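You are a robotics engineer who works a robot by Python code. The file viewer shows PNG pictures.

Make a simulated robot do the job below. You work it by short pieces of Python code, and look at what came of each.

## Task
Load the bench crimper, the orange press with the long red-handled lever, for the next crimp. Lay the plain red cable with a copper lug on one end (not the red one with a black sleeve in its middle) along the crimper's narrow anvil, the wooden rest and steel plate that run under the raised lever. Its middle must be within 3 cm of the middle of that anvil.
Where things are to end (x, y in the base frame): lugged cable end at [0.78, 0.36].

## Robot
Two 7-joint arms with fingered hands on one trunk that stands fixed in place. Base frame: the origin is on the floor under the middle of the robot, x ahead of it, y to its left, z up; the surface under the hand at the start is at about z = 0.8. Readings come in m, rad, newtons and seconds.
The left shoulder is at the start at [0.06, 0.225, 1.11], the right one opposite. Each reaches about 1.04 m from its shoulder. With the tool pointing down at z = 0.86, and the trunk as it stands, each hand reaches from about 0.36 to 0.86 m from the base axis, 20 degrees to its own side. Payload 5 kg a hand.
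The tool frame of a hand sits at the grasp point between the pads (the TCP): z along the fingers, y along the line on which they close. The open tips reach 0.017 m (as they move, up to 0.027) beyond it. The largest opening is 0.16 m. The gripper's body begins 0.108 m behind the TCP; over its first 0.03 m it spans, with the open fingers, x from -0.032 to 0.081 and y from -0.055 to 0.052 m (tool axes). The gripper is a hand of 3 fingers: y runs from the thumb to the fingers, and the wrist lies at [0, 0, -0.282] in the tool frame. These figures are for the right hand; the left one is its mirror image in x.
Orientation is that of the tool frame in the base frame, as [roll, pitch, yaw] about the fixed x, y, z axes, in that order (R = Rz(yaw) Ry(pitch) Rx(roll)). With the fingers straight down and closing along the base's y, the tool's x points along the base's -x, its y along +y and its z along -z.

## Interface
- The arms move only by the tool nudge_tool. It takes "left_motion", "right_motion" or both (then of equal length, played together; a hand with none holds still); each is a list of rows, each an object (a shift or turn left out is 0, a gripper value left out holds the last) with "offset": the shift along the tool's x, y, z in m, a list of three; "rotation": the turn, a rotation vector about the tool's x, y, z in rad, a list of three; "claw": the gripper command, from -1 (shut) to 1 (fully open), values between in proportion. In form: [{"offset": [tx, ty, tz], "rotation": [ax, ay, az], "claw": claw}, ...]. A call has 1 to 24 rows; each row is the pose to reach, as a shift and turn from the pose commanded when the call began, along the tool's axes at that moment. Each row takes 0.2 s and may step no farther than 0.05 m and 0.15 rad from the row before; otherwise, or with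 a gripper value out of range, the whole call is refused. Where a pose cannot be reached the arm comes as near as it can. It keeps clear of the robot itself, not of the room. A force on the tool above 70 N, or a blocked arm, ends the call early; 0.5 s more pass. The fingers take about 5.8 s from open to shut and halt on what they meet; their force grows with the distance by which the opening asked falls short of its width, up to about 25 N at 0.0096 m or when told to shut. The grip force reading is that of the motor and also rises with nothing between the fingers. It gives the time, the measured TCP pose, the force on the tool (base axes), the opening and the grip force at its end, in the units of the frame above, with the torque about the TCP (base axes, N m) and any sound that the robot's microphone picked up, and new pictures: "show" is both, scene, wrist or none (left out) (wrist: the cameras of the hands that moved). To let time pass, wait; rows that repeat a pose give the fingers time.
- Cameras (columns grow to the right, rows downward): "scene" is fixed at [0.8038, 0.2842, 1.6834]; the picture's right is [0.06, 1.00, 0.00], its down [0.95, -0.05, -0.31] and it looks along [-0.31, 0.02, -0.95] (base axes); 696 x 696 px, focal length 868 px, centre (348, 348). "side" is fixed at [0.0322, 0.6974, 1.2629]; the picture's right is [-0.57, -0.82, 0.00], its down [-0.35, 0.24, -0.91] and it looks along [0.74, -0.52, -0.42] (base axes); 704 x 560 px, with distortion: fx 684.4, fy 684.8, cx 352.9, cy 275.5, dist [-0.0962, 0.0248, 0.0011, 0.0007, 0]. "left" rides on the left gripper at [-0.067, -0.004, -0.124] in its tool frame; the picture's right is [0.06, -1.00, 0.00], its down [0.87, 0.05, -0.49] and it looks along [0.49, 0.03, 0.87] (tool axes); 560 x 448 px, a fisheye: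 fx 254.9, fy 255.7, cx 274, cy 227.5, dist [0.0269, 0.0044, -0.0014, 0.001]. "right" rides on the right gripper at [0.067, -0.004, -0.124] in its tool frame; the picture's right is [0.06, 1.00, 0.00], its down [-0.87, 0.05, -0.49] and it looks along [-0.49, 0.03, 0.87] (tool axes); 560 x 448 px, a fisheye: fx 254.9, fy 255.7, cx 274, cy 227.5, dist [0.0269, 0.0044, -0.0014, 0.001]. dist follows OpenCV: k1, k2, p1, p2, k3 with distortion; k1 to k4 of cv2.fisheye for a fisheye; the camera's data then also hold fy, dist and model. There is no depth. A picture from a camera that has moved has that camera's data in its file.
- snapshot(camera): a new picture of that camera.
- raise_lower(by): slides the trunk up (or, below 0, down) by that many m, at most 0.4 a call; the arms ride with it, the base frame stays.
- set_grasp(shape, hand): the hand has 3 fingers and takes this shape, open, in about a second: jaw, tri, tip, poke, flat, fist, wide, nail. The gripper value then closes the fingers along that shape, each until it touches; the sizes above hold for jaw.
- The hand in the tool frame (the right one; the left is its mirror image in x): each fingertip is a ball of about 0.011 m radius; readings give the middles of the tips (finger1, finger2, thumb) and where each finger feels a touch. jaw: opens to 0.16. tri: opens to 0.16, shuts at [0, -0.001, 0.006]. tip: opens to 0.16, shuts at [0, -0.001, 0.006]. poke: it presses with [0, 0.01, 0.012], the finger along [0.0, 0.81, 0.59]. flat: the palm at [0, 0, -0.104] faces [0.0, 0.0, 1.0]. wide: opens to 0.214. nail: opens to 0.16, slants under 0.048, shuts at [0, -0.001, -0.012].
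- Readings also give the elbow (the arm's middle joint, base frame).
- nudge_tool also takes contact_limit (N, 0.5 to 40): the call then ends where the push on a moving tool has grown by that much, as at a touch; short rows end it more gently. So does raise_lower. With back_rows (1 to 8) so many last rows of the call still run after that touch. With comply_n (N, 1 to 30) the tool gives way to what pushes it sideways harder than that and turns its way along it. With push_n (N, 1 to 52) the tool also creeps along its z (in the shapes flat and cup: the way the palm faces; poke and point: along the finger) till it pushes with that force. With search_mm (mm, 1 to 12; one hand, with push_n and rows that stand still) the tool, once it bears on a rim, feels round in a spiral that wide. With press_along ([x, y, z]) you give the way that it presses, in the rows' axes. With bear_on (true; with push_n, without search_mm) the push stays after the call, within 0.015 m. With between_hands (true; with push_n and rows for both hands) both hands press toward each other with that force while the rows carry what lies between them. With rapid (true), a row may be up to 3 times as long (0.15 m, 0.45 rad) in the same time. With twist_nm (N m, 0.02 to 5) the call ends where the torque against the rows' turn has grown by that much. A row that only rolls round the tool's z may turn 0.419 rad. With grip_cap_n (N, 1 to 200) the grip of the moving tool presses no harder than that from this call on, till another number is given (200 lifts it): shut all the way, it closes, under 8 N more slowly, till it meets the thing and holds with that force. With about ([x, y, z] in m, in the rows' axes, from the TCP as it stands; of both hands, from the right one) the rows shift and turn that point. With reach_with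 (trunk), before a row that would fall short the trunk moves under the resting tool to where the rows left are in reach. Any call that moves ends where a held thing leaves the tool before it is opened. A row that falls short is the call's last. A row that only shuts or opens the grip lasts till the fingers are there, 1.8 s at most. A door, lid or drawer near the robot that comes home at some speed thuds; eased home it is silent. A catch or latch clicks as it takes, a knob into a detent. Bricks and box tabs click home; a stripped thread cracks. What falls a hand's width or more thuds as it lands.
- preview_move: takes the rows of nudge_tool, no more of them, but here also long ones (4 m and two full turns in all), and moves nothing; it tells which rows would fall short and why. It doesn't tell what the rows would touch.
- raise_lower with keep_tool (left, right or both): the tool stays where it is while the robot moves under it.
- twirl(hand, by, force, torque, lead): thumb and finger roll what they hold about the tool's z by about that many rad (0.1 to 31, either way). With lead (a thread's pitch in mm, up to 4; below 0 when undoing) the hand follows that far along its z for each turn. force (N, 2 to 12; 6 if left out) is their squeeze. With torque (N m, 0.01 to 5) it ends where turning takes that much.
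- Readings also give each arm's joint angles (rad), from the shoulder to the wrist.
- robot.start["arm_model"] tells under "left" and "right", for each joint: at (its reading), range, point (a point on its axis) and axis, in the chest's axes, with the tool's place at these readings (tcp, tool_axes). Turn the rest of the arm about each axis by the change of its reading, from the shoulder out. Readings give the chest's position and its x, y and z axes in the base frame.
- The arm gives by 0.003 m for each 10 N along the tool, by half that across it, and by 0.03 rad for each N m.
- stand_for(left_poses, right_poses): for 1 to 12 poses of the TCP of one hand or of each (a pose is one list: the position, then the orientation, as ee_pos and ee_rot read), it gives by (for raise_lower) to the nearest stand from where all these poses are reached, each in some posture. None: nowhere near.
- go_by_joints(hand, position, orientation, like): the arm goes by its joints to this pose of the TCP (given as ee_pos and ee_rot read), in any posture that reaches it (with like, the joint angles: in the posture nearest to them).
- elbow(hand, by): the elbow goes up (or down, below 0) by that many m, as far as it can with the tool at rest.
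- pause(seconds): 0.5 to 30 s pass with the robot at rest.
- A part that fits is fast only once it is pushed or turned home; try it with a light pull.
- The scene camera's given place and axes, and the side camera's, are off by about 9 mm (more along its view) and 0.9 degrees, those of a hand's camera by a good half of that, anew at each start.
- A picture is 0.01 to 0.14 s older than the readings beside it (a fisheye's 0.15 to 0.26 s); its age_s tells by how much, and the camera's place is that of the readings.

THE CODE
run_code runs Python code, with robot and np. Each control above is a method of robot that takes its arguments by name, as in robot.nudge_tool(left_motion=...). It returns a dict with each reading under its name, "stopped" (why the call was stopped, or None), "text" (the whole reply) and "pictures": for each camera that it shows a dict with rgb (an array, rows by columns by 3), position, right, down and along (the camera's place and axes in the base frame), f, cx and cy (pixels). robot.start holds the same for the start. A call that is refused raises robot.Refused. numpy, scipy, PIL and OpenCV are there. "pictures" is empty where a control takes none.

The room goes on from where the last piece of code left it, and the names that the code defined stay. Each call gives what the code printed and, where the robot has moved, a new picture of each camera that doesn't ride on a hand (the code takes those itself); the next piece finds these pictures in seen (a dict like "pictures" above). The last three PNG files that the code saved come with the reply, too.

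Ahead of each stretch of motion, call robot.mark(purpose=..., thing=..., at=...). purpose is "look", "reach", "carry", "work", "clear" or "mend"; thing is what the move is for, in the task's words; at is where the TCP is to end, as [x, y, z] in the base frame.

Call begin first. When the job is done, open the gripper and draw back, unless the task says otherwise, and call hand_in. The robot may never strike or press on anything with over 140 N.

Request:
begin()

```text
The code runs in /workdir/runs/start0.
time: 0.0
left_ee_pos: [0.5157, 0.5273, 1.0389]
left_ee_rot: [-3.14, 0.001, -3.141]
left_contact_force: [-0.5, 0.1, -0.4]
left_torque: [0.01, -0.02, 0.02]
left_grip_width: 0.16
left_gripper_force: 0.1
left_shape: jaw
left_fingertips: [[-0.0157, 0.0904, 0.006], [0.0147, 0.0916, 0.006], [0.0002, -0.0919, 0.0047]]
left_joint angles: [0.375, 0.293, -0.077, 1.59, -0.698, 1.325, 0.874]
left_elbow: [0.2037, 0.4075, 1.4416]
right_ee_pos: [0.526, 0.0783, 1.0383]
right_ee_rot: [3.14, -0.001, 3.141]
right_contact_force: [1.0, 0.1, -1.0]
right_torque: [0.0, 0.0, -0.05]
right_grip_width: 0.16
right_gripper_force: 0.0
right_shape: jaw
right_fingertips: [[0.0151, 0.0902, 0.0069], [-0.0149, 0.0898, 0.007], [-0.0004, -0.0921, 0.0053]]
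right_joint angles: [-0.707, 0.696, -0.082, 1.553, -0.623, 1.321, -1.166]
right_elbow: [0.2797, -0.1484, 1.4411]
trunk travel left (down, up): [-0.498, 0.092]
chest position: [-0.0001, 0.0007, 1.1097]
chest axes: [[1.0, 0.0, -0.0001], [0.0, 1.0, -0.0002], [0.0001, 0.0002, 1.0]]
at 0 s; pictures: scene, side
```

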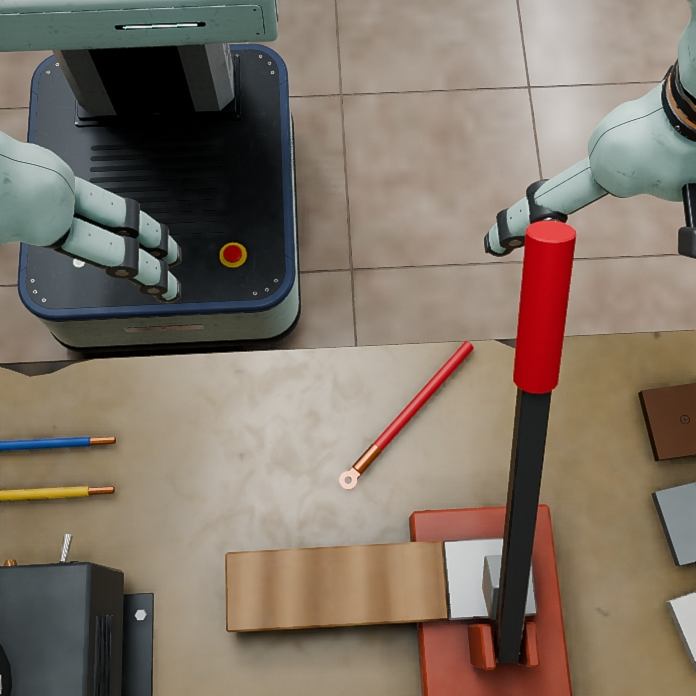

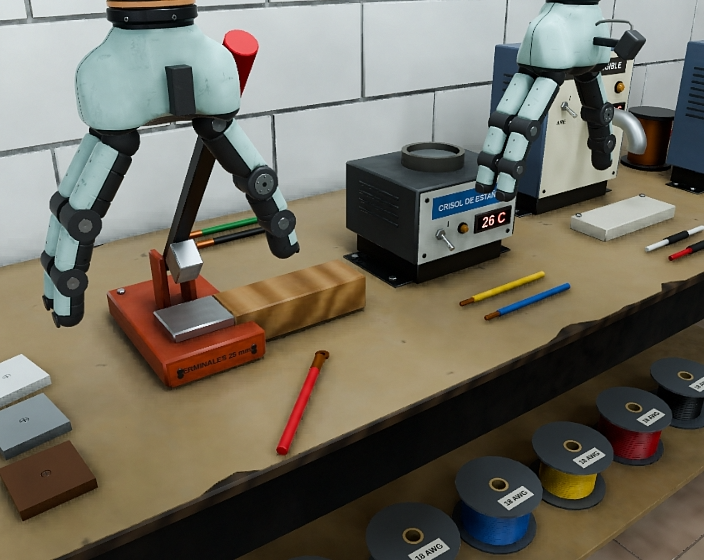

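```python
import cv2, json
from PIL import Image
print(robot.start.keys())
P=robot.start['pictures']
for k,v in P.items():
    print(k,{a:(b if a!='rgb' else b.shape) for a,b in v.items()})
print(robot.start['arm_model'])
def crop(img,x0,y0,x1,y1,s,name):
    c=cv2.resize(img[y0:y1,x0:x1],None,fx=s,fy=s,interpolation=cv2.INTER_CUBIC)
    Image.fromarray(c).save(name)
crop(P['scene']['rgb'],200,320,600,696,3,'a.png')
crop(P['side']['rgb'],90,200,390,470,4,'b.png')
r=robot.snapshot(camera='left')
print({a:(b if a!='rgb' else b.shape) for a,b in r['pictures']['left'].items()})
L0=r['pictures']['left']
crop(L0['rgb'],0,0,560,448,2,'c.png')
```

```text
dict_keys(['stopped', 'text', 'time', 'left_ee_pos', 'left_ee_rot', 'left_contact_force', 'left_torque', 'left_grip_width', 'left_gripper_force', 'left_shape', 'left_fingertips', 'left_joint angles', 'left_elbow', 'right_ee_pos', 'right_ee_rot', 'right_contact_force', 'right_torque', 'right_grip_width', 'right_gripper_force', 'right_shape', 'right_fingertips', 'right_joint angles', 'right_elbow', 'trunk travel left (down, up)', 'chest position', 'chest axes', 'pictures', 'arm_model'])
scene {'position': array([0.8038, 0.2842, 1.6834]), 'right': array([0.0574, 0.9984, 0.    ]), 'down': array([ 0.9505, -0.0546, -0.3059]), 'along': array([-0.3054,  0.0176, -0.9521]), 'f': 868.4, 'cx': 348.0, 'cy': 348.0, 'age_s': 0.116, 'rgb': (696, 696, 3)}
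right {'position': array([0.4595, 0.074 , 1.1623]), 'right': array([-0.0621,  0.9981,  0.0011]), 'down': array([0.8689, 0.0535, 0.492 ]), 'along': array([ 0.491 ,  0.0315, -0.8706]), 'f': 254.9, 'cx': 274.0, 'cy': 227.5, 'fy': 255.7, 'dist': array([ 0.0269,  0.0044, -0.0014,  0.001 ]), 'model': 'fisheye', 'age_s': 0.255, 'rgb': (448, 560, 3)}
left {'position': array([0.5803, 0.5225, 1.1648]), 'right': array([-0.0636, -0.998 , -0.0011]), 'down': array([-0.8687,  0.0548,  0.4923]), 'along': array([-0.4913,  0.0324, -0.8704]), 'f': 254.9, 'cx': 274.0, 'cy': 227.5, 'fy': 255.7, 'dist': array([ 0.0269,  0.0044, -0.0014,  0.001 ]), 'model': 'fisheye', 'age_s': 0.219, 'rgb': (448, 560, 3)}
side {'position': array([0.0322, 0.6974, 1.2629]), 'right': array([-0.5698, -0.8218,  0.    ]), 'down': array([-0.349 ,  0.242 , -0.9053]), 'along': array([ 0.744 , -0.5158, -0.4247]), 'f': 684.4, 'cx': 352.9, 'cy': 275.5, 'fy': 684.8, 'dist': array([-0.0962,  0.0248,  0.0011,  0.0007,  0.    ]), 'model': 'radial', 'age_s': 0.093, 'rgb': (560, 704, 3)}
{'left': {'at': [0.37542, 0.29374, -0.07645, 1.59052, -0.69726, 1.32505, 0.87371], 'range': [[-2.25147, 2.25147], [-1.46608, 2.05949], [-2.56563, 2.56563], [0.03491, 2.56563], [-2.86234, 2.86234], [-2.86234, 2.86234], [-3.00197, 3.00197]], 'point': [[0.0599, 0.1661, -0.1603], [0.0599, 0.2247, 0.0001], [0.0924, 0.2762, 0.1041], [0.2015, 0.408, 0.3305], [0.3093, 0.4575, 0.3149], [0.5146, 0.5267, 0.211], [0.5146, 0.5267, 0.141]], 'axis': [[-0.0001, 0.3428, 0.9394], [-0.3667, 0.874, -0.3189], [-0.2693, -0.4278, -0.8628], [-0.4336, 0.8538, -0.288], [-0.8544, -0.288, 0.4325], [-0.556, 0.6638, 0.5002], [-0.0001, -0.0002, 1.0]], 'slides': [False, False, False, False, False, False, False], 'tcp': [0.5146, 0.5267, -0.0708], 'tool_axes': [[-1.0, 0.0, -0.0001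], [0.0, 1.0, 0.0002], [0.0001, 0.0002, -1.0]]}, 'right': {'at': [-0.70738, 0.69586, -0.08133, 1.55282, -0.62308, 1.32121, -1.16571], 'range': [[-2.25147, 2.25147], [-1.46608, 2.05949], [-2.56563, 2.56563], [0.03491, 2.56563], [-2.86234, 2.86234], [-2.86234, 2.86234], [-3.00197, 3.00197]], 'point': [[0.0599, -0.1664, -0.1604], [0.0599, -0.225, 0.0001], [0.1186, -0.2096, 0.1041], [0.2803, -0.1491, 0.3295], [0.3715, -0.0733, 0.3142], [0.526, 0.0781, 0.2097], [0.526, 0.0782, 0.1397]], 'axis': [[0.0001, 0.343, -0.9393], [-0.6499, 0.7139, 0.2607], [0.4872, 0.128, 0.8639], [-0.6003, 0.7675, 0.2248], [0.6429, 0.6303, -0.4352], [-0.341, 0.7961, -0.5001], [0.0002, 0.0002, -1.0]], 'slides': [False, False, False, False, False, False, False], 'tcp': [0.526, 0.0782, -0.0721], 'tool_axes': [[-1.0, 0.0002, -0.0002], [0.0002, 1.0, 0.0002], [0.0002, 0.0002, -1.0]]}}
{'position': array([0.5803, 0.5225, 1.1648]), 'right': array([-0.0636, -0.998 , -0.0011]), 'down': array([-0.8687,  0.0548,  0.4923]), 'along': array([-0.4913,  0.0324, -0.8704]), 'f': 254.9, 'cx': 274.0, 'cy': 227.5, 'fy': 255.7, 'dist': array([ 0.0269,  0.0044, -0.0014,  0.001 ]), 'model': 'fisheye', 'age_s': 0.219, 'rgb': (448, 560, 3)}
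at 0 s; pictures: a.png, b.png, c.png
```

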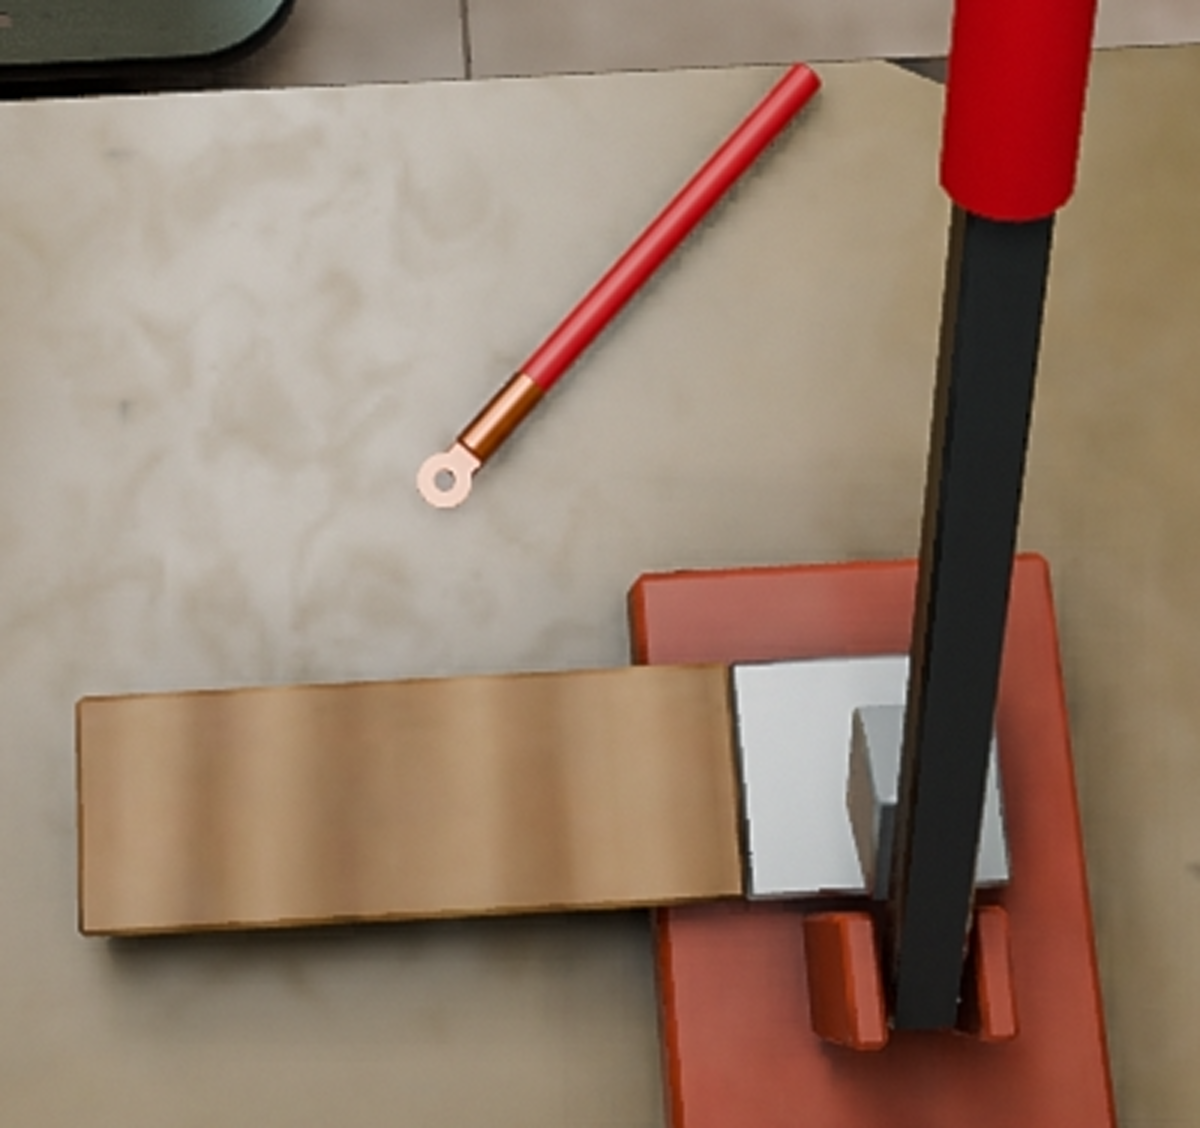

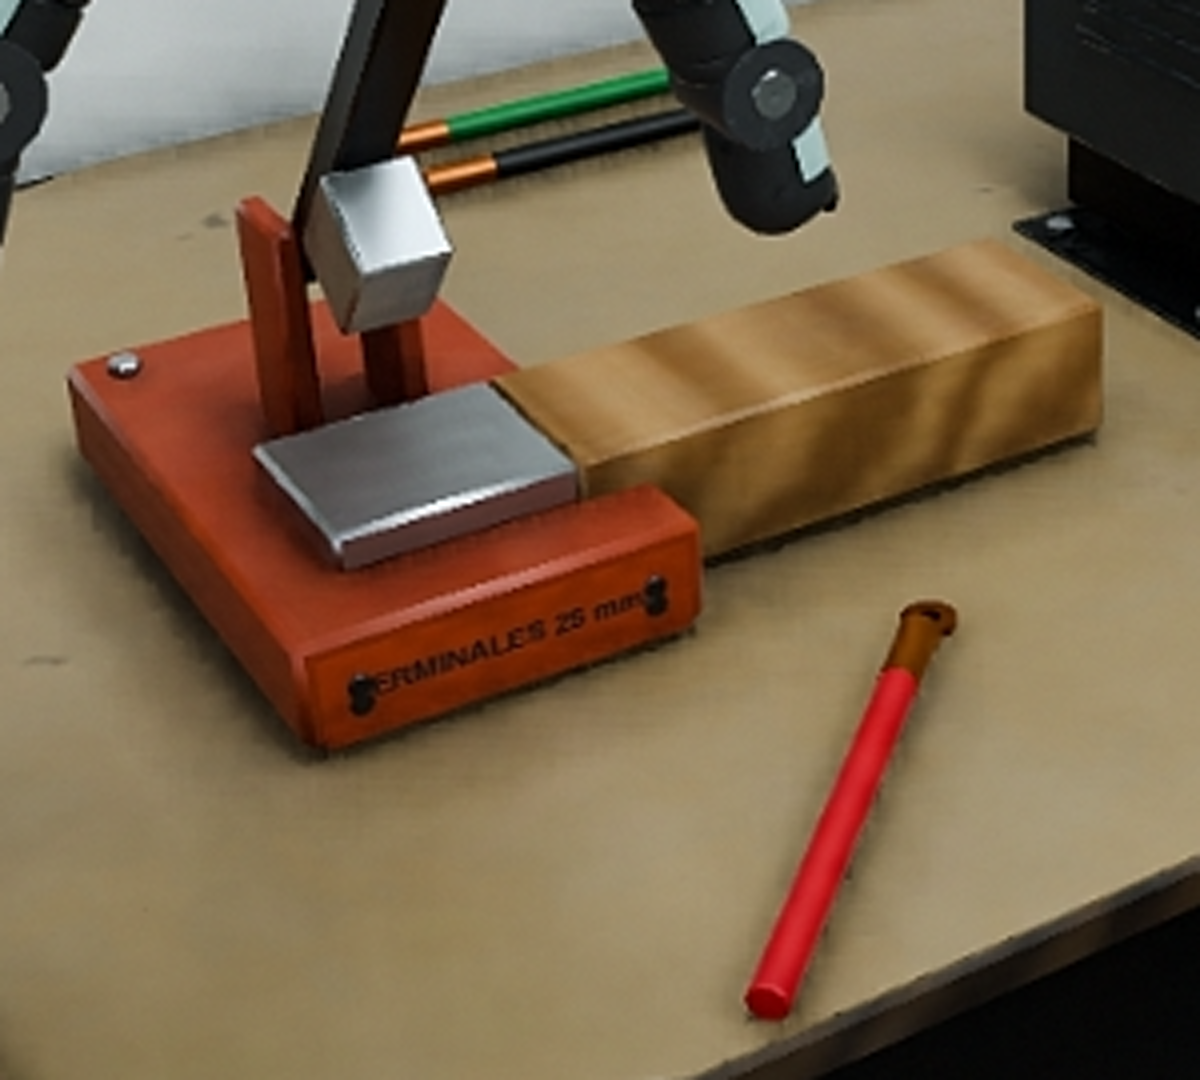

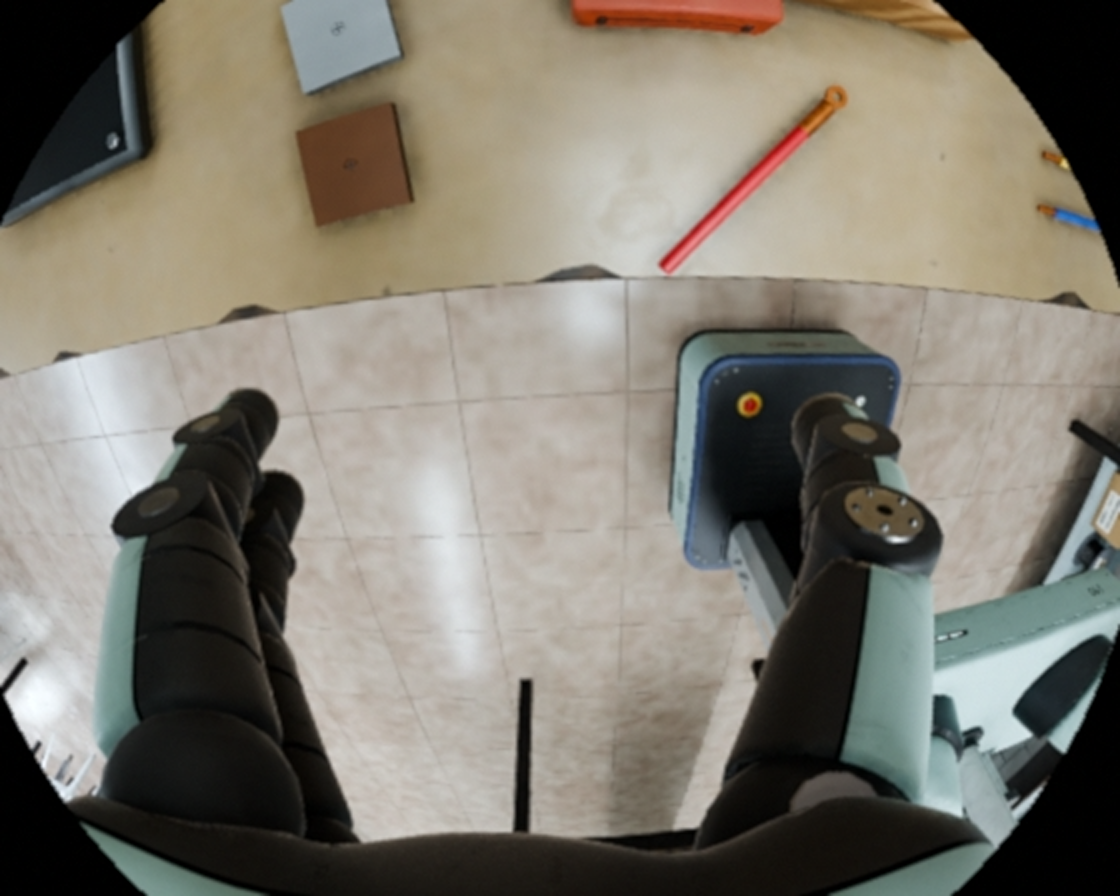

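```python
from scipy.spatial.transform import Rotation as Rot
from scipy.optimize import least_squares
def Kof(c): return np.array([[c['f'],0,c['cx']],[0,c.get('fy',c['f']),c['cy']],[0,0,1.]])
def Rof(c):
    M=np.array([c['right'],c['down'],c['along']]).T
    u,s,vt=np.linalg.svd(M); return u@vt
def ray(c,uv):
    p=np.array(uv,float).reshape(1,1,2)
    m=c.get('model')
    if m=='fisheye': n=cv2.fisheye.undistortPoints(p,Kof(c),np.array(c['dist'],float))[0,0]
    elif m=='radial': n=cv2.undistortPoints(p,Kof(c),np.array(c['dist'],float))[0,0]
    else: n=(p[0,0]-[c['cx'],c['cy']])/c['f']
    d=Rof(c)@np.array([n[0],n[1],1.]); return np.array(c['position'],float),d/np.linalg.norm(d)
def proj(c,X):
    X=np.atleast_2d(np.array(X,float)); q=(X-c['position'])@Rof(c)
    m=c.get('model')
    if m=='fisheye': o=cv2.fisheye.projectPoints(q.reshape(-1,1,3),np.zeros(3),np.zeros(3),Kof(c),np.array(c['dist'],float))[0]
    else: o=cv2.projectPoints(q.reshape(-1,1,3),np.zeros(3),np.zeros(3),Kof(c),np.array(c.get('dist',np.zeros(5)),float))[0]
    return o.reshape(-1,2)
def onz(c,uv,z):
    o,d=ray(c,uv); return o+d*(z-o[2])/d[2]
def tri(obs):
    A=np.zeros((3,3));b=np.zeros(3)
    rs=[ray(c,uv) for c,uv in obs]
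    for o,d in rs:
        M=np.eye(3)-np.outer(d,d);A+=M;b+=M@o
    X=np.linalg.solve(A,b)
    return X,[round(float(np.linalg.norm(np.cross(X-o,d))),4) for o,d in rs]
np.set_printoptions(precision=4,suppress=True)
S,D,R0=P['scene'],P['side'],P['right']
a=lambda x,y:(200+(x+.5)/3-.5,320+(y+.5)/3-.5)
b=lambda x,y:(90+(x+.5)/4-.5,200+(y+.5)/4-.5)
c=lambda x,y:((x+.5)/2-.5,(y+.5)/2-.5)
pts={
'ring':[(S,a(444,480)),(D,b(930,614)),(L0,c(836,97))],
'joint':[(S,a(533,381)),(D,b(900,675)),(L0,c(805,130))],
'tail':[(S,a(808,73)),(D,b(768,1000)),(L0,c(666,267))],
'wood_nr':[(S,a(79,701)),(D,b(1101,305))],
'wood_fr':[(S,a(82,932)),(D,b(990,238))],
'wood_nl':[(S,a(728,664)),(D,b(583,467))],
'wood_fl':[(S,a(745,895)),(D,b(493,381))],
'steel_fl':[(S,a(1009,884)),(D,b(254,450))],
'base_nr':[(S,a(638,577)),(D,b(697,522))],
'base_nl':[(S,a(1043,555)),(D,b(305,655))],
'handle_top':[(S,(550,233)),(D,(240,38))],
}
for k,v in pts.items():
    print(k,*tri(v), onz(*v[0],0.805), onz(*v[1],0.805))
crop(R0['rgb'],0,0,560,448,2,'c.png')
crop(S['rgb'],440,0,696,420,3,'a.png')
crop(D['rgb'],20,0,340,340,3,'b.png')
```

```text
ring [0.6618 0.3016 0.7997] [0.0095, 0.0077, 0.0089] [0.6619 0.292  0.805 ] [0.666  0.3056 0.805 ]
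joint [0.6309 0.3328 0.8061] [0.0085, 0.0063, 0.0072] [0.6298 0.3243 0.805 ] [0.6413 0.3321 0.805 ]
tail [0.5258 0.4381 0.8044] [0.0088, 0.0052, 0.0056] [0.525  0.4292 0.805 ] [0.5306 0.4409 0.805 ]
wood_nr [0.7358 0.1806 0.8542] [0.0071, 0.0071] [0.7277 0.1679 0.805 ] [0.8225 0.1266 0.805 ]
wood_fr [0.8042 0.1812 0.8552] [0.0077, 0.0077] [0.8002 0.1678 0.805 ] [0.9018 0.1263 0.805 ]
wood_nl [0.7348 0.3828 0.8513] [0.0063, 0.0063] [0.7281 0.3823 0.805 ] [0.8175 0.3534 0.805 ]
wood_fl [0.804  0.382  0.8524] [0.0066, 0.0066] [0.8011 0.3811 0.805 ] [0.8976 0.3517 0.805 ]
steel_fl [0.8054 0.4641 0.8502] [0.0074, 0.0074] [0.8026 0.4664 0.805 ] [0.8959 0.4452 0.805 ]
base_nr [0.705  0.3583 0.8377] [0.0069, 0.0069] [0.698  0.3549 0.805 ] [0.7603 0.3387 0.805 ]
base_nl [0.7042 0.4891 0.8352] [0.0057, 0.0057] [0.6985 0.4908 0.805 ] [0.7556 0.4794 0.805 ]
handle_top [0.5852 0.4251 1.2016] [0.0055, 0.0055] [0.4011 0.5319 0.805 ] [ 4.1992 -1.3087  0.805 ]
at 0 s; pictures: c.png, a.png, b.png
```

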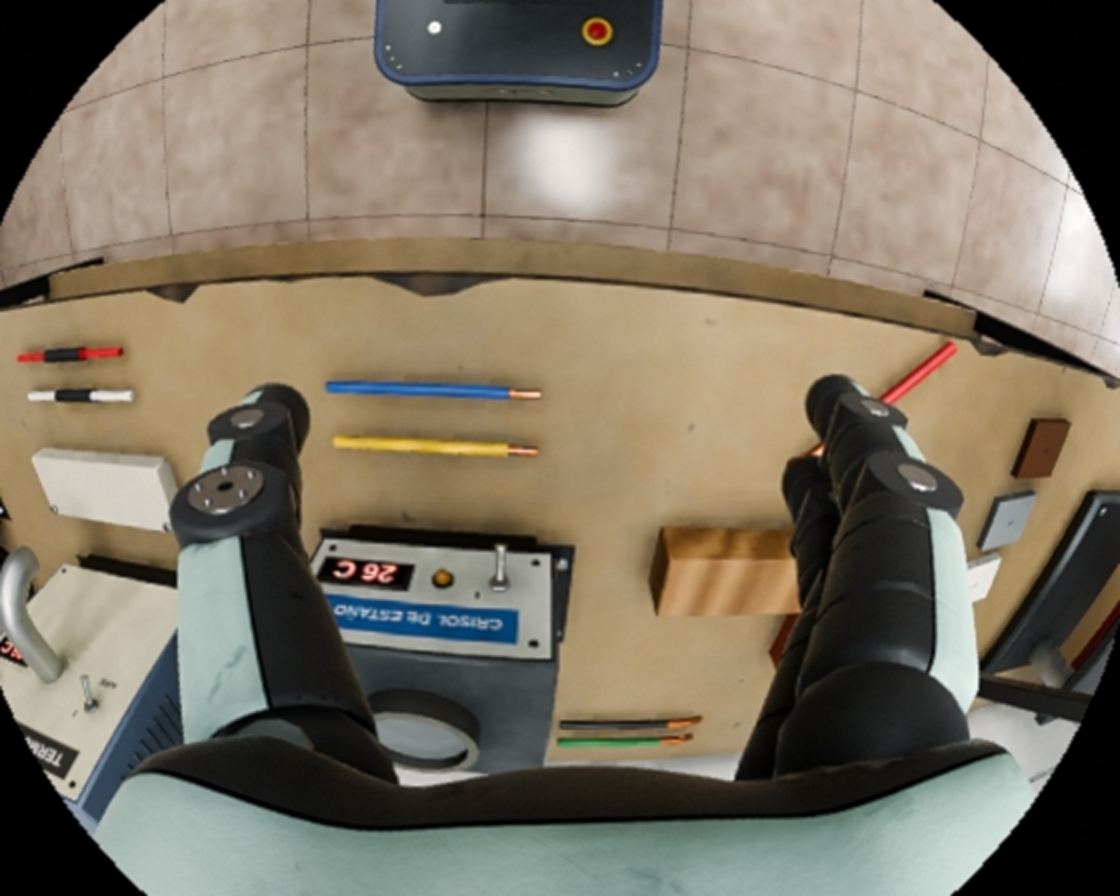

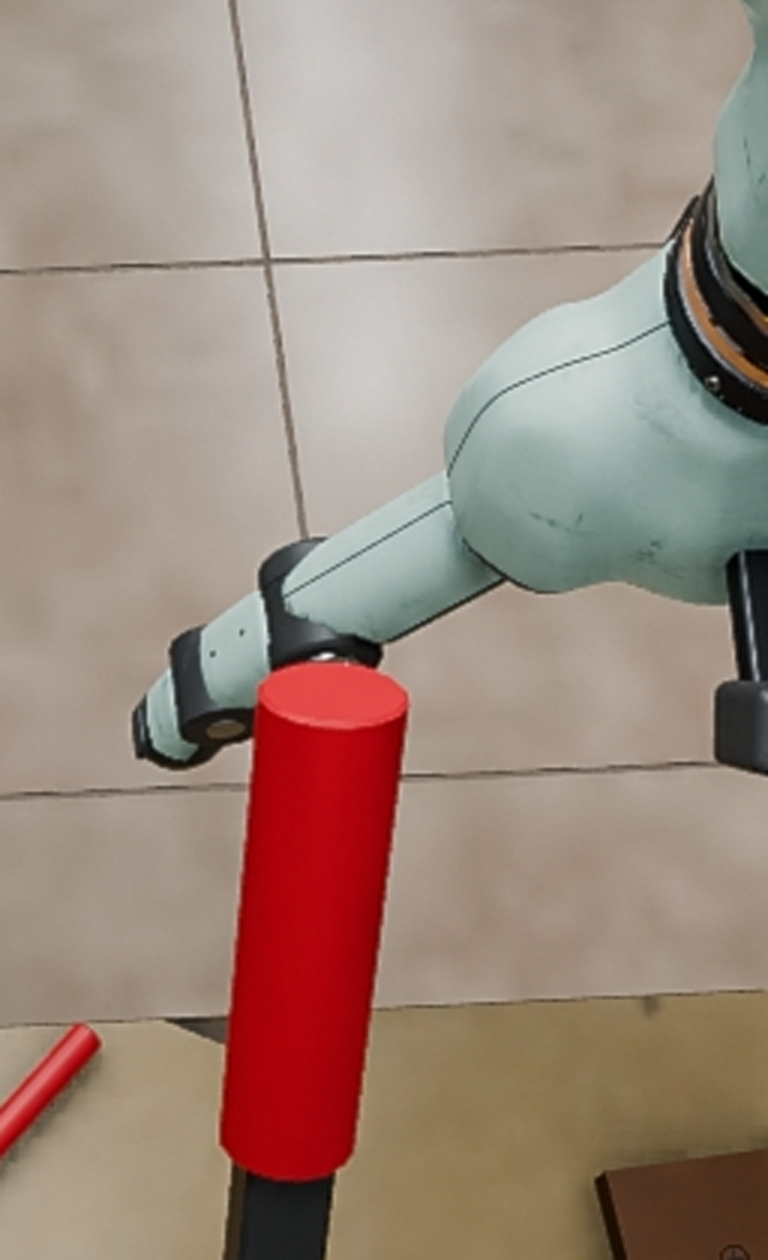

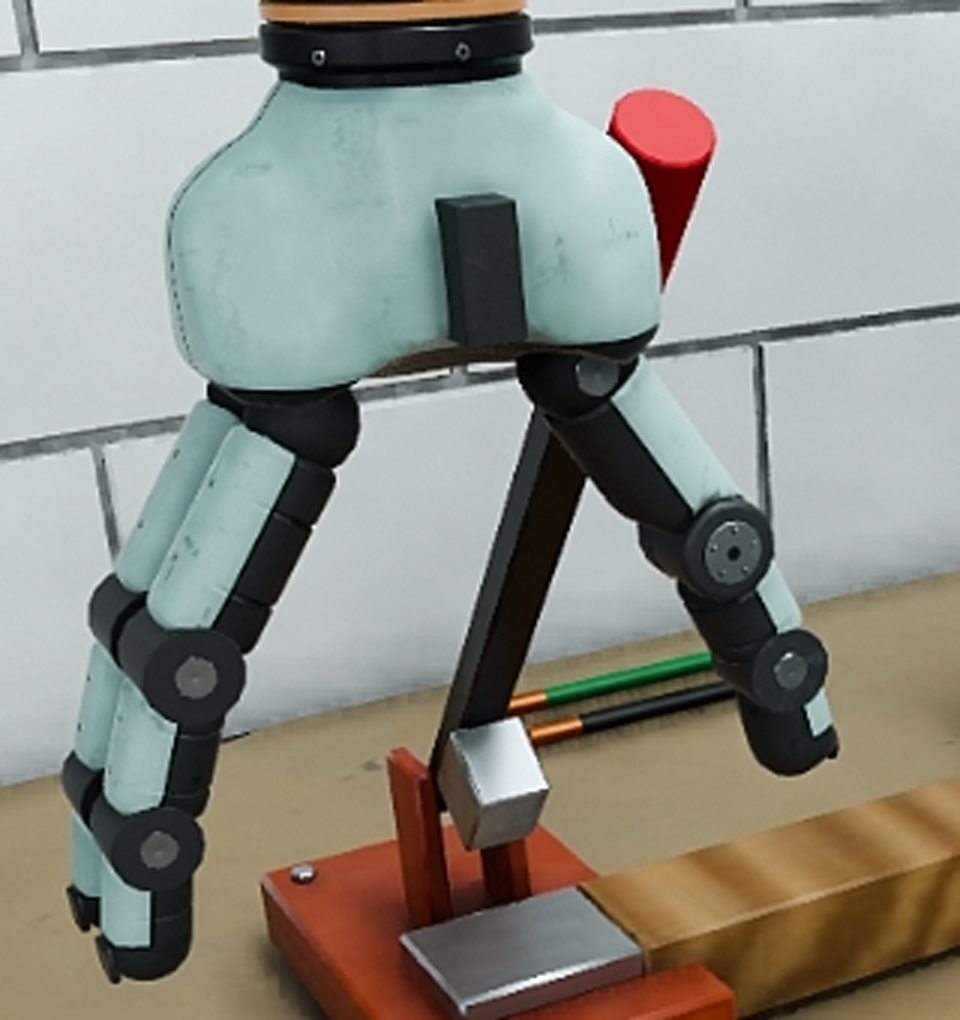

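```python
st=robot.start
def Tof(r,h): return np.array(r[h+'_ee_pos']),Rot.from_euler('xyz',r[h+'_ee_rot']).as_matrix()
tips={}
for h in('left','right'):
    p,R=Tof(st,h); tips[h]=p+np.array(st[h+'_fingertips'])@R.T
print(tips)
def over(cam,Xs,box,s,rad=None):
    x0,y0,x1,y1=box
    im=cv2.resize(cam['rgb'][y0:y1,x0:x1],None,fx=s,fy=s,interpolation=cv2.INTER_CUBIC).copy()
    im=(255*(im/255.)**0.7).astype(np.uint8)
    for X in Xs:
        u=proj(cam,X)[0]; q=(int(round((u[0]-x0+.5)*s-.5)),int(round((u[1]-y0+.5)*s-.5)))
        cv2.circle(im,q,2,(0,255,0),-1)
        if rad: cv2.circle(im,q,int(s*rad*cam['f']/((X-cam['position'])@cam['along'])),(0,255,0),1)
    return im
allt=list(tips['left'])+list(tips['right'])
row1=np.hstack([over(S,allt,(130,230,210,310),6,.011),over(S,allt,(465,195,545,275),6,.011),over(D,allt,(25,265,105,345),6,.011)])
row2=np.hstack([over(D,allt,(240,200,320,280),6,.011),over(D,allt,(455,140,535,220),6,.011),over(D,allt,(560,110,640,190),6,.011)])
Image.fromarray(np.vstack([row1,row2])).save('a.png')
print(proj(S,allt),proj(D,allt))
crop(S['rgb'],0,0,696,696,2,'b.png')
crop(D['rgb'],352,130,704,380,4,'c.png')
```

```text
{'left': array([[0.5314, 0.6177, 1.0328],
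       [0.501 , 0.6189, 1.0327],
       [0.5156, 0.4354, 1.0343]]), 'right': array([[ 0.5109,  0.1685,  1.0316],
       [ 0.5409,  0.1681,  1.0314],
       [ 0.5263, -0.0138,  1.0329]])}
[[736.9065 252.2113]
 [731.1659 218.4347]
 [512.6864 245.4443]
 [185.7119 258.9018]
 [185.2326 293.2542]
 [-41.479  287.7999]] [[ 64.4867 295.2113]
 [ 73.059  311.2633]
 [283.5203 246.4033]
 [504.3448 195.3862]
 [484.6908 188.232 ]
 [598.4658 165.0895]]
at 0 s; pictures: a.png, b.png, c.png
```

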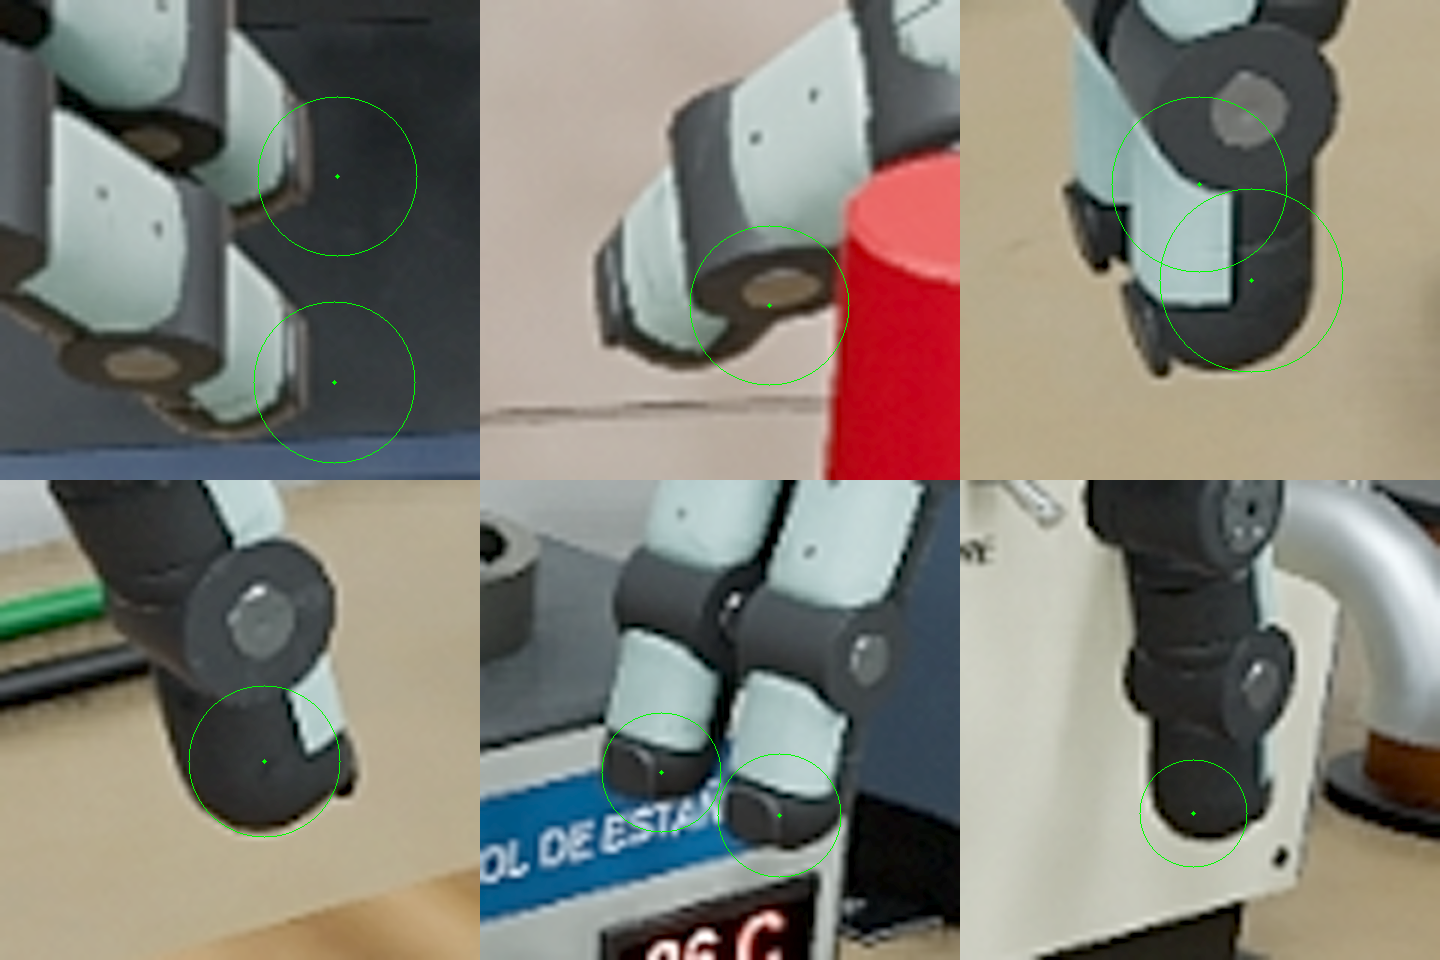

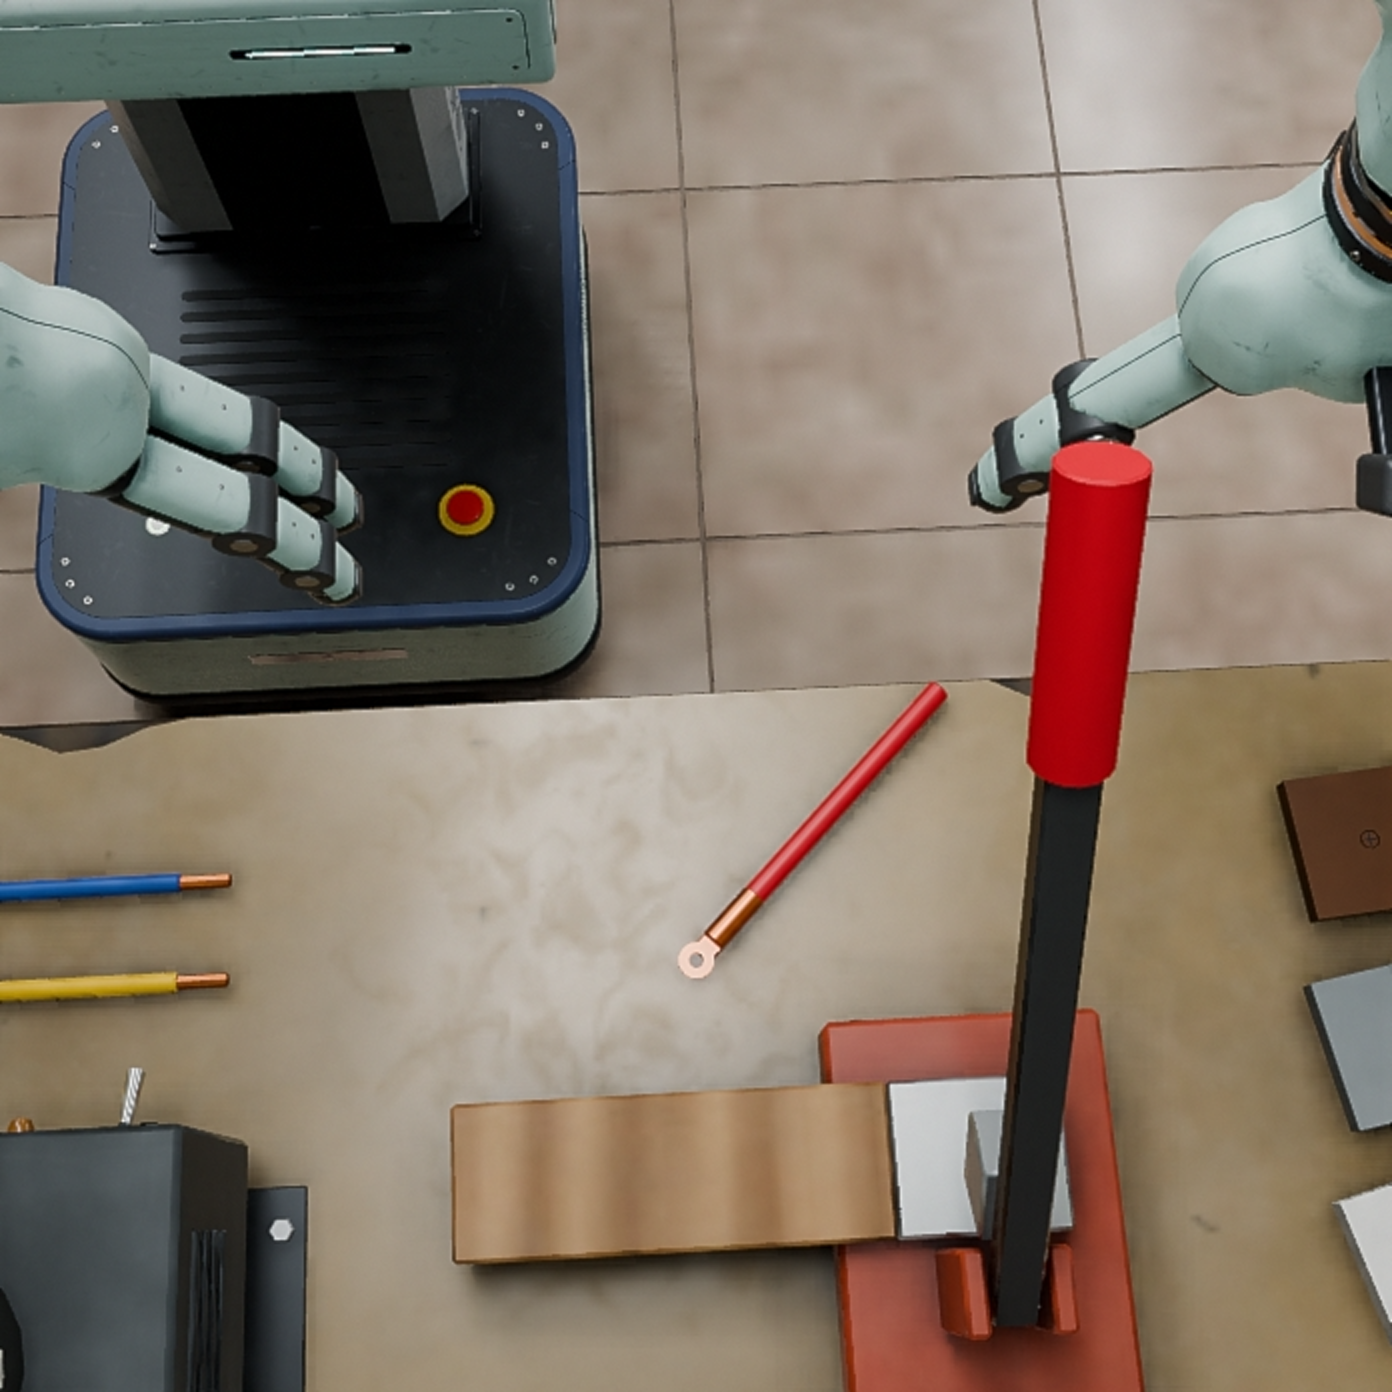

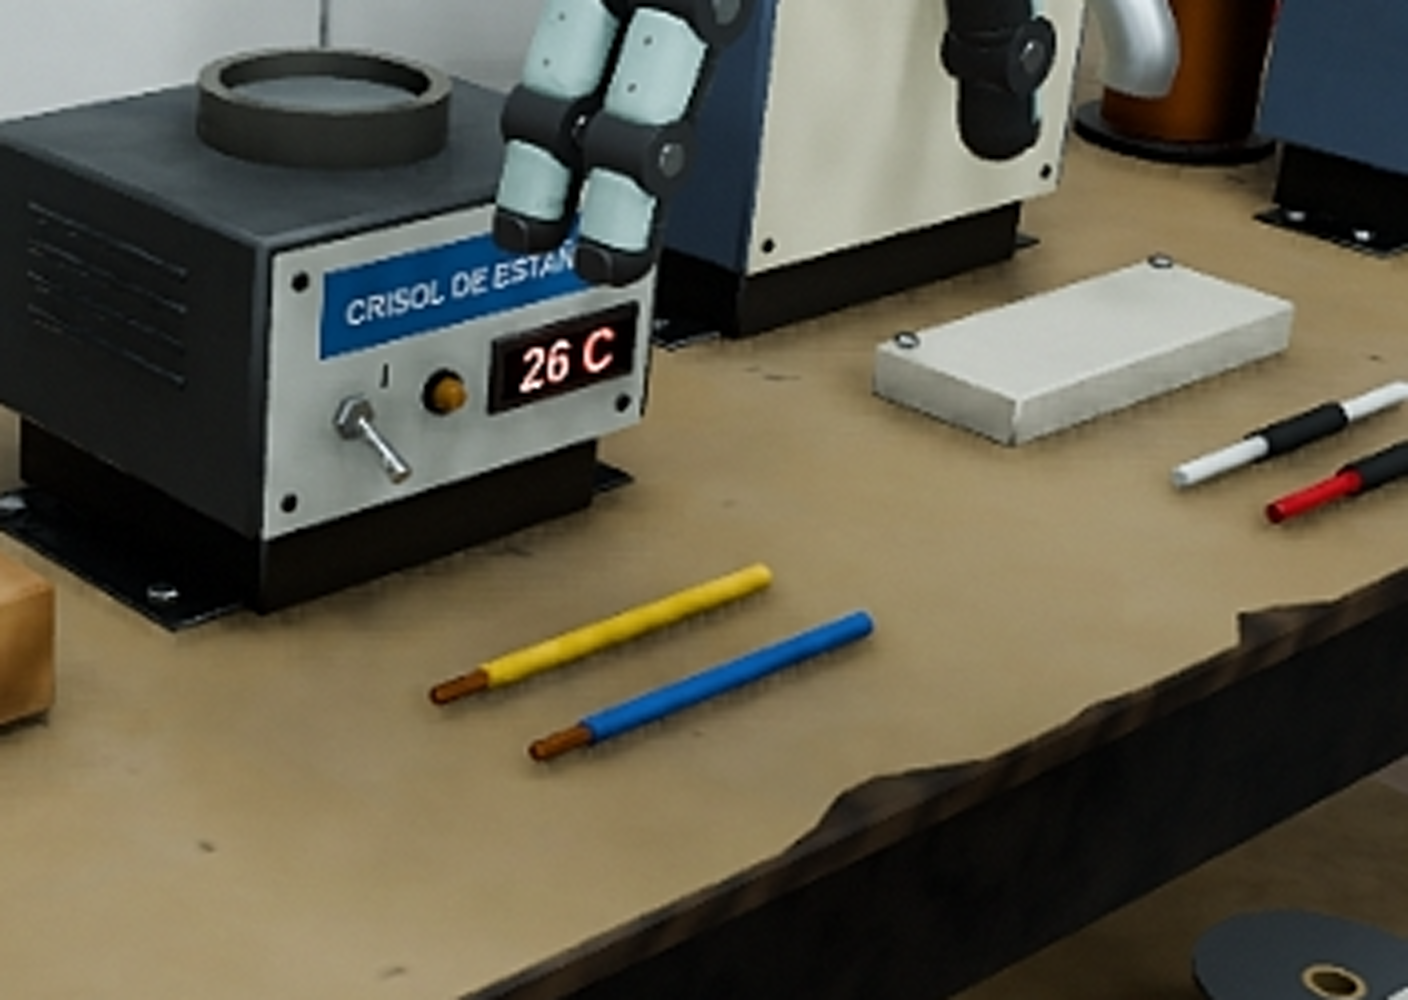

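```python
e=lambda x,y:(352+(x+.5)/4-.5,130+(y+.5)/4-.5)
def z6(x0,y0,x,y): return (x0+(x%480+.5)/6-.5,y0+(y%480+.5)/6-.5)
a3=lambda x,y:(440+(x+.5)/3-.5,(y+.5)/3-.5)
b3=lambda x,y:(20+(x+.5)/3-.5,(y+.5)/3-.5)
cams={'S':S,'D':D,'L':L0,'R':R0}
mount={'S':'S','D':'D','L':'L','R':'R'}
obs={
'ring':{'S':a(444,480),'D':b(930,614),'L':c(836,97)},
'joint':{'S':a(533,381),'D':b(899,680),'L':c(805,130)},
'tail':{'S':a(808,74),'D':b(768,1001),'L':c(666,267),'R':c(952,346)},
'wood_nr':{'S':a(77,699),'D':b(1102,305),'R':c(664,527)},
'wood_fr':{'S':a(81,933),'D':b(990,238),'R':c(657,560)},
'wood_nl':{'S':a(728,664),'D':b(583,467)},
'wood_fl':{'S':a(745,895),'D':b(493,381)},
'steel_fl':{'S':a(1009,884),'D':b(254,450)},
'base_nr':{'S':a(636,577),'D':b(699,522)},
'base_nl':{'S':a(1044,555),'D':b(305,655)},
'handle_top':{'S':a3(333,696),'D':b3(662,128)},
'die1':{'S':a(853,708),'D':b(412,156)},
'ytip':{'S':c(229,980),'D':e(436,695),'R':c(538,451),'L':c(1043,155)},
'btip':{'S':c(231,880),'D':e(536,751),'R':c(541,395),'L':c(1038,208)},
'bj':{'S':c(180,883),'D':e(590,733),'R':c(510,393)},
'yj':{'S':c(177,982),'D':e(488,678),'R':c(508,451)},
'spot':{'S':c(483,911),'D':e(206,847),'R':c(691,427),'L':c(942,157)},
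'estop':{'S':c(467,510),'R':c(597,31),'L':c(749,405)},
'led':{'S':c(157,523),'R':c(434,28),'L':c(861,401)},
'tile1':{'S':c(703,539),'L':c(629,388),'R':c(685,71)},
'brown':{'S':c(1370,839),'L':c(350,165),'D':(46,474),'R':c(1045,449)},
'bolt':{'S':c(281,1230),'D':e(162,592),'R':c(563,564)},
'yend':{'D':e(768,573),'R':c(334,442)},
'bend':{'D':e(869,621),'R':c(326,387)},
}
del obs['wood_fr']['R']; del obs['tile1']; del obs['die1']
known=[('S',tips['right'][0],z6(130,230,245,160),3),('S',tips['right'][1],z6(130,230,240,365),3),('S',tips['left'][2],z6(465,195,688,290),2),
('D',tips['left'][1],z6(25,265,1230,285),1.5),('D',tips['left'][2],z6(240,200,258,754),1.),('D',tips['right'][1],z6(455,140,660,748),1.5),('D',tips['right'][0],z6(455,140,785,795),1.5),('D',tips['right'][2],z6(560,110,1208,786),1.)]
def adj(cam,x):
    o=dict(cam); R=Rof(cam); o['position']=cam['position']+R@x[:3]
    R2=R@Rot.from_rotvec(x[3:]).as_matrix(); o['right'],o['down'],o['along']=R2.T; return o
def BA():
    names=list(obs); ms=['S','D','L','R']
    X0=np.array([tri([(cams[k],v) for k,v in obs[n].items()])[0] for n in names])
    def un(x): 
        dx={m:x[6*i:6*i+6] for i,m in enumerate(ms)}
        return dx,{k:adj(cams[k],dx[mount[k]]) for k in cams},dict(zip(names,x[24:].reshape(-1,3)))
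    def f(x):
        dx,cs,X=un(x); r=[]
        for n in names:
            for k,v in obs[n].items(): r+=list((proj(cs[k],X[n])[0]-v)/0.7)
        for k,Xk,v,s in known: r+=list((proj(cs[k],Xk)[0]-v)/s)
        for m in ms:
            s=1 if m in 'SD' else .55
            r+=list(dx[m][:3]/(s*np.array([.006,.006,.009])))+list(dx[m][3:]/(s*0.01))
        for n in('wood_fr','wood_nl','wood_fl'): r.append((X[n][2]-X['wood_nr'][2])/.001)
        r.append((X['joint'][2]-X['tail'][2])/.001); r.append((X['joint'][2]-X['spot'][2]-.0055)/.001);r.append((X['bend'][2]-X['spot'][2]-.005)/.001)
        return np.array(r)
    s=least_squares(f,np.r_[np.zeros(24),X0.ravel()],loss='soft_l1',x_scale=0.01)
    dx,cs,X=un(s.x)
    for n in names: print(n,X[n],{k:np.round(proj(cs[k],X[n])[0]-v,1).tolist() for k,v in obs[n].items()})
    print([np.round(proj(cs[k],Xk)[0]-v,1).tolist() for k,Xk,v,_ in known]); print(dx)
    return dx,cs,X
dx,cs,X=BA()
# lever points on plane y
def ony(cam,uv,y):
    o,d=ray(cam,uv); return o+d*(y-o[1])/d[1]
yl=X['handle_top'][1]
print('handle bottom',ony(cs['S'],(536,381),yl))
print('die',[ony(cs['D'],b(*u),yl+s) for u,s in(((324,177),.015),((365,275),.015),((347,333),.015),((452,252),-.015),((425,313),-.015),((412,156),-.015))])
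print('lever', ony(cs['D'],b3(560,440),yl),ony(cs['D'],b3(478,700),yl))
```

```text
ring [0.6622 0.3073 0.8027] {'S': [0.2, -0.1], 'D': [0.1, 0.4], 'L': [0.8, -0.4]}
joint [0.6314 0.338  0.8064] {'S': [-0.6, 0.5], 'D': [-0.1, 0.4], 'L': [-0.8, 0.5]}
tail [0.5273 0.4418 0.8062] {'S': [0.1, 0.3], 'D': [0.2, -0.4], 'L': [-0.5, 0.6], 'R': [-0.1, -0.1]}
wood_nr [0.7317 0.1898 0.851 ] {'S': [-0.1, 0.0], 'D': [0.8, 0.1], 'R': [2.9, 16.0]}
wood_fr [0.8005 0.1908 0.8512] {'S': [0.3, 0.2], 'D': [0.8, 0.1]}
wood_nl [0.7313 0.3908 0.851 ] {'S': [-0.3, -0.1], 'D': [-0.5, 0.0]}
wood_fl [0.7998 0.3901 0.8513] {'S': [-0.3, -0.0], 'D': [-0.4, 0.3]}
steel_fl [0.8009 0.4709 0.8505] {'S': [0.3, 0.1], 'D': [0.6, 0.0]}
base_nr [0.7018 0.3659 0.8372] {'S': [0.1, 0.0], 'D': [0.1, -0.0]}
base_nl [0.7012 0.496  0.8366] {'S': [-0.7, -0.1], 'D': [-1.2, -0.0]}
handle_top [0.5815 0.431  1.1955] {'S': [0.1, 0.0], 'D': [0.2, -0.0]}
ytip [0.6603 0.0738 0.8034] {'S': [-0.2, -0.4], 'D': [-0.2, 0.2], 'R': [0.1, 0.1], 'L': [-0.0, -0.6]}
btip [0.6098 0.0736 0.8037] {'S': [-0.0, -0.2], 'D': [-0.1, 0.1], 'R': [-0.1, 0.0], 'L': [0.1, -0.3]}
bj [0.6098 0.0477 0.8027] {'S': [0.2, -0.2], 'D': [-0.4, 0.0], 'R': [-0.9, 0.0]}
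yj [0.6604 0.0483 0.8034] {'S': [0.1, 0.0], 'D': [-0.3, -0.3], 'R': [-0.2, -0.6]}
spot [0.6317 0.2008 0.7994] {'S': [0.3, 0.2], 'D': [0.4, -0.4], 'R': [0.2, -0.1], 'L': [0.2, 0.1]}
estop [0.1661 0.1342 0.2573] {'S': [-0.1, -0.0], 'R': [0.1, -0.0], 'L': [-0.1, -0.1]}
led [ 0.1683 -0.1367  0.263 ] {'S': [0.0, 0.1], 'R': [-0.0, -0.1], 'L': [0.1, 0.2]}
brown [0.6189 0.6538 0.8105] {'S': [0.2, -0.4], 'L': [0.4, -0.3], 'D': [-0.1, 0.0], 'R': [-0.3, 0.2]}
bolt [0.7816 0.1029 0.8046] {'S': [0.3, 0.1], 'D': [0.4, -0.1], 'R': [-0.2, -0.0]}
yend [ 0.661  -0.1047  0.8033] {'D': [-0.1, -0.0], 'R': [-0.1, -0.1]}
bend [ 0.6094 -0.1037  0.8041] {'D': [0.2, -0.3], 'R': [0.3, 0.0]}
[[-2.6, -1.9], [-2.7, -1.2], [0.6, 0.6], [0.1, -0.1], [-0.2, -0.4], [0.8, 0.5], [-0.2, -0.0], [-0.9, 0.3]]
{'S': array([ 0.0082,  0.0009,  0.0104, -0.0007,  0.0066, -0.0078]), 'D': array([ 0.0001, -0.0055,  0.0056, -0.0113,  0.0003,  0.0008]), 'L': array([-0.    , -0.0022, -0.0031,  0.0024,  0.0066, -0.001 ]), 'R': array([-0.0021,  0.0011, -0.0126, -0.0008, -0.0055,  0.0037])}
handle bottom [0.6527 0.431  1.1148]
die [array([0.7762, 0.446 , 0.9468]), array([0.7501, 0.446 , 0.9245]), array([0.7728, 0.446 , 0.8962]), array([0.756 , 0.416 , 0.9218]), array([0.7847, 0.416 , 0.8899]), array([0.7811, 0.416 , 0.9447])]
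lever [0.6749 0.431  1.0854] [0.785  0.431  0.9543]
at 0 s; pictures: none, as the robot has not moved
```

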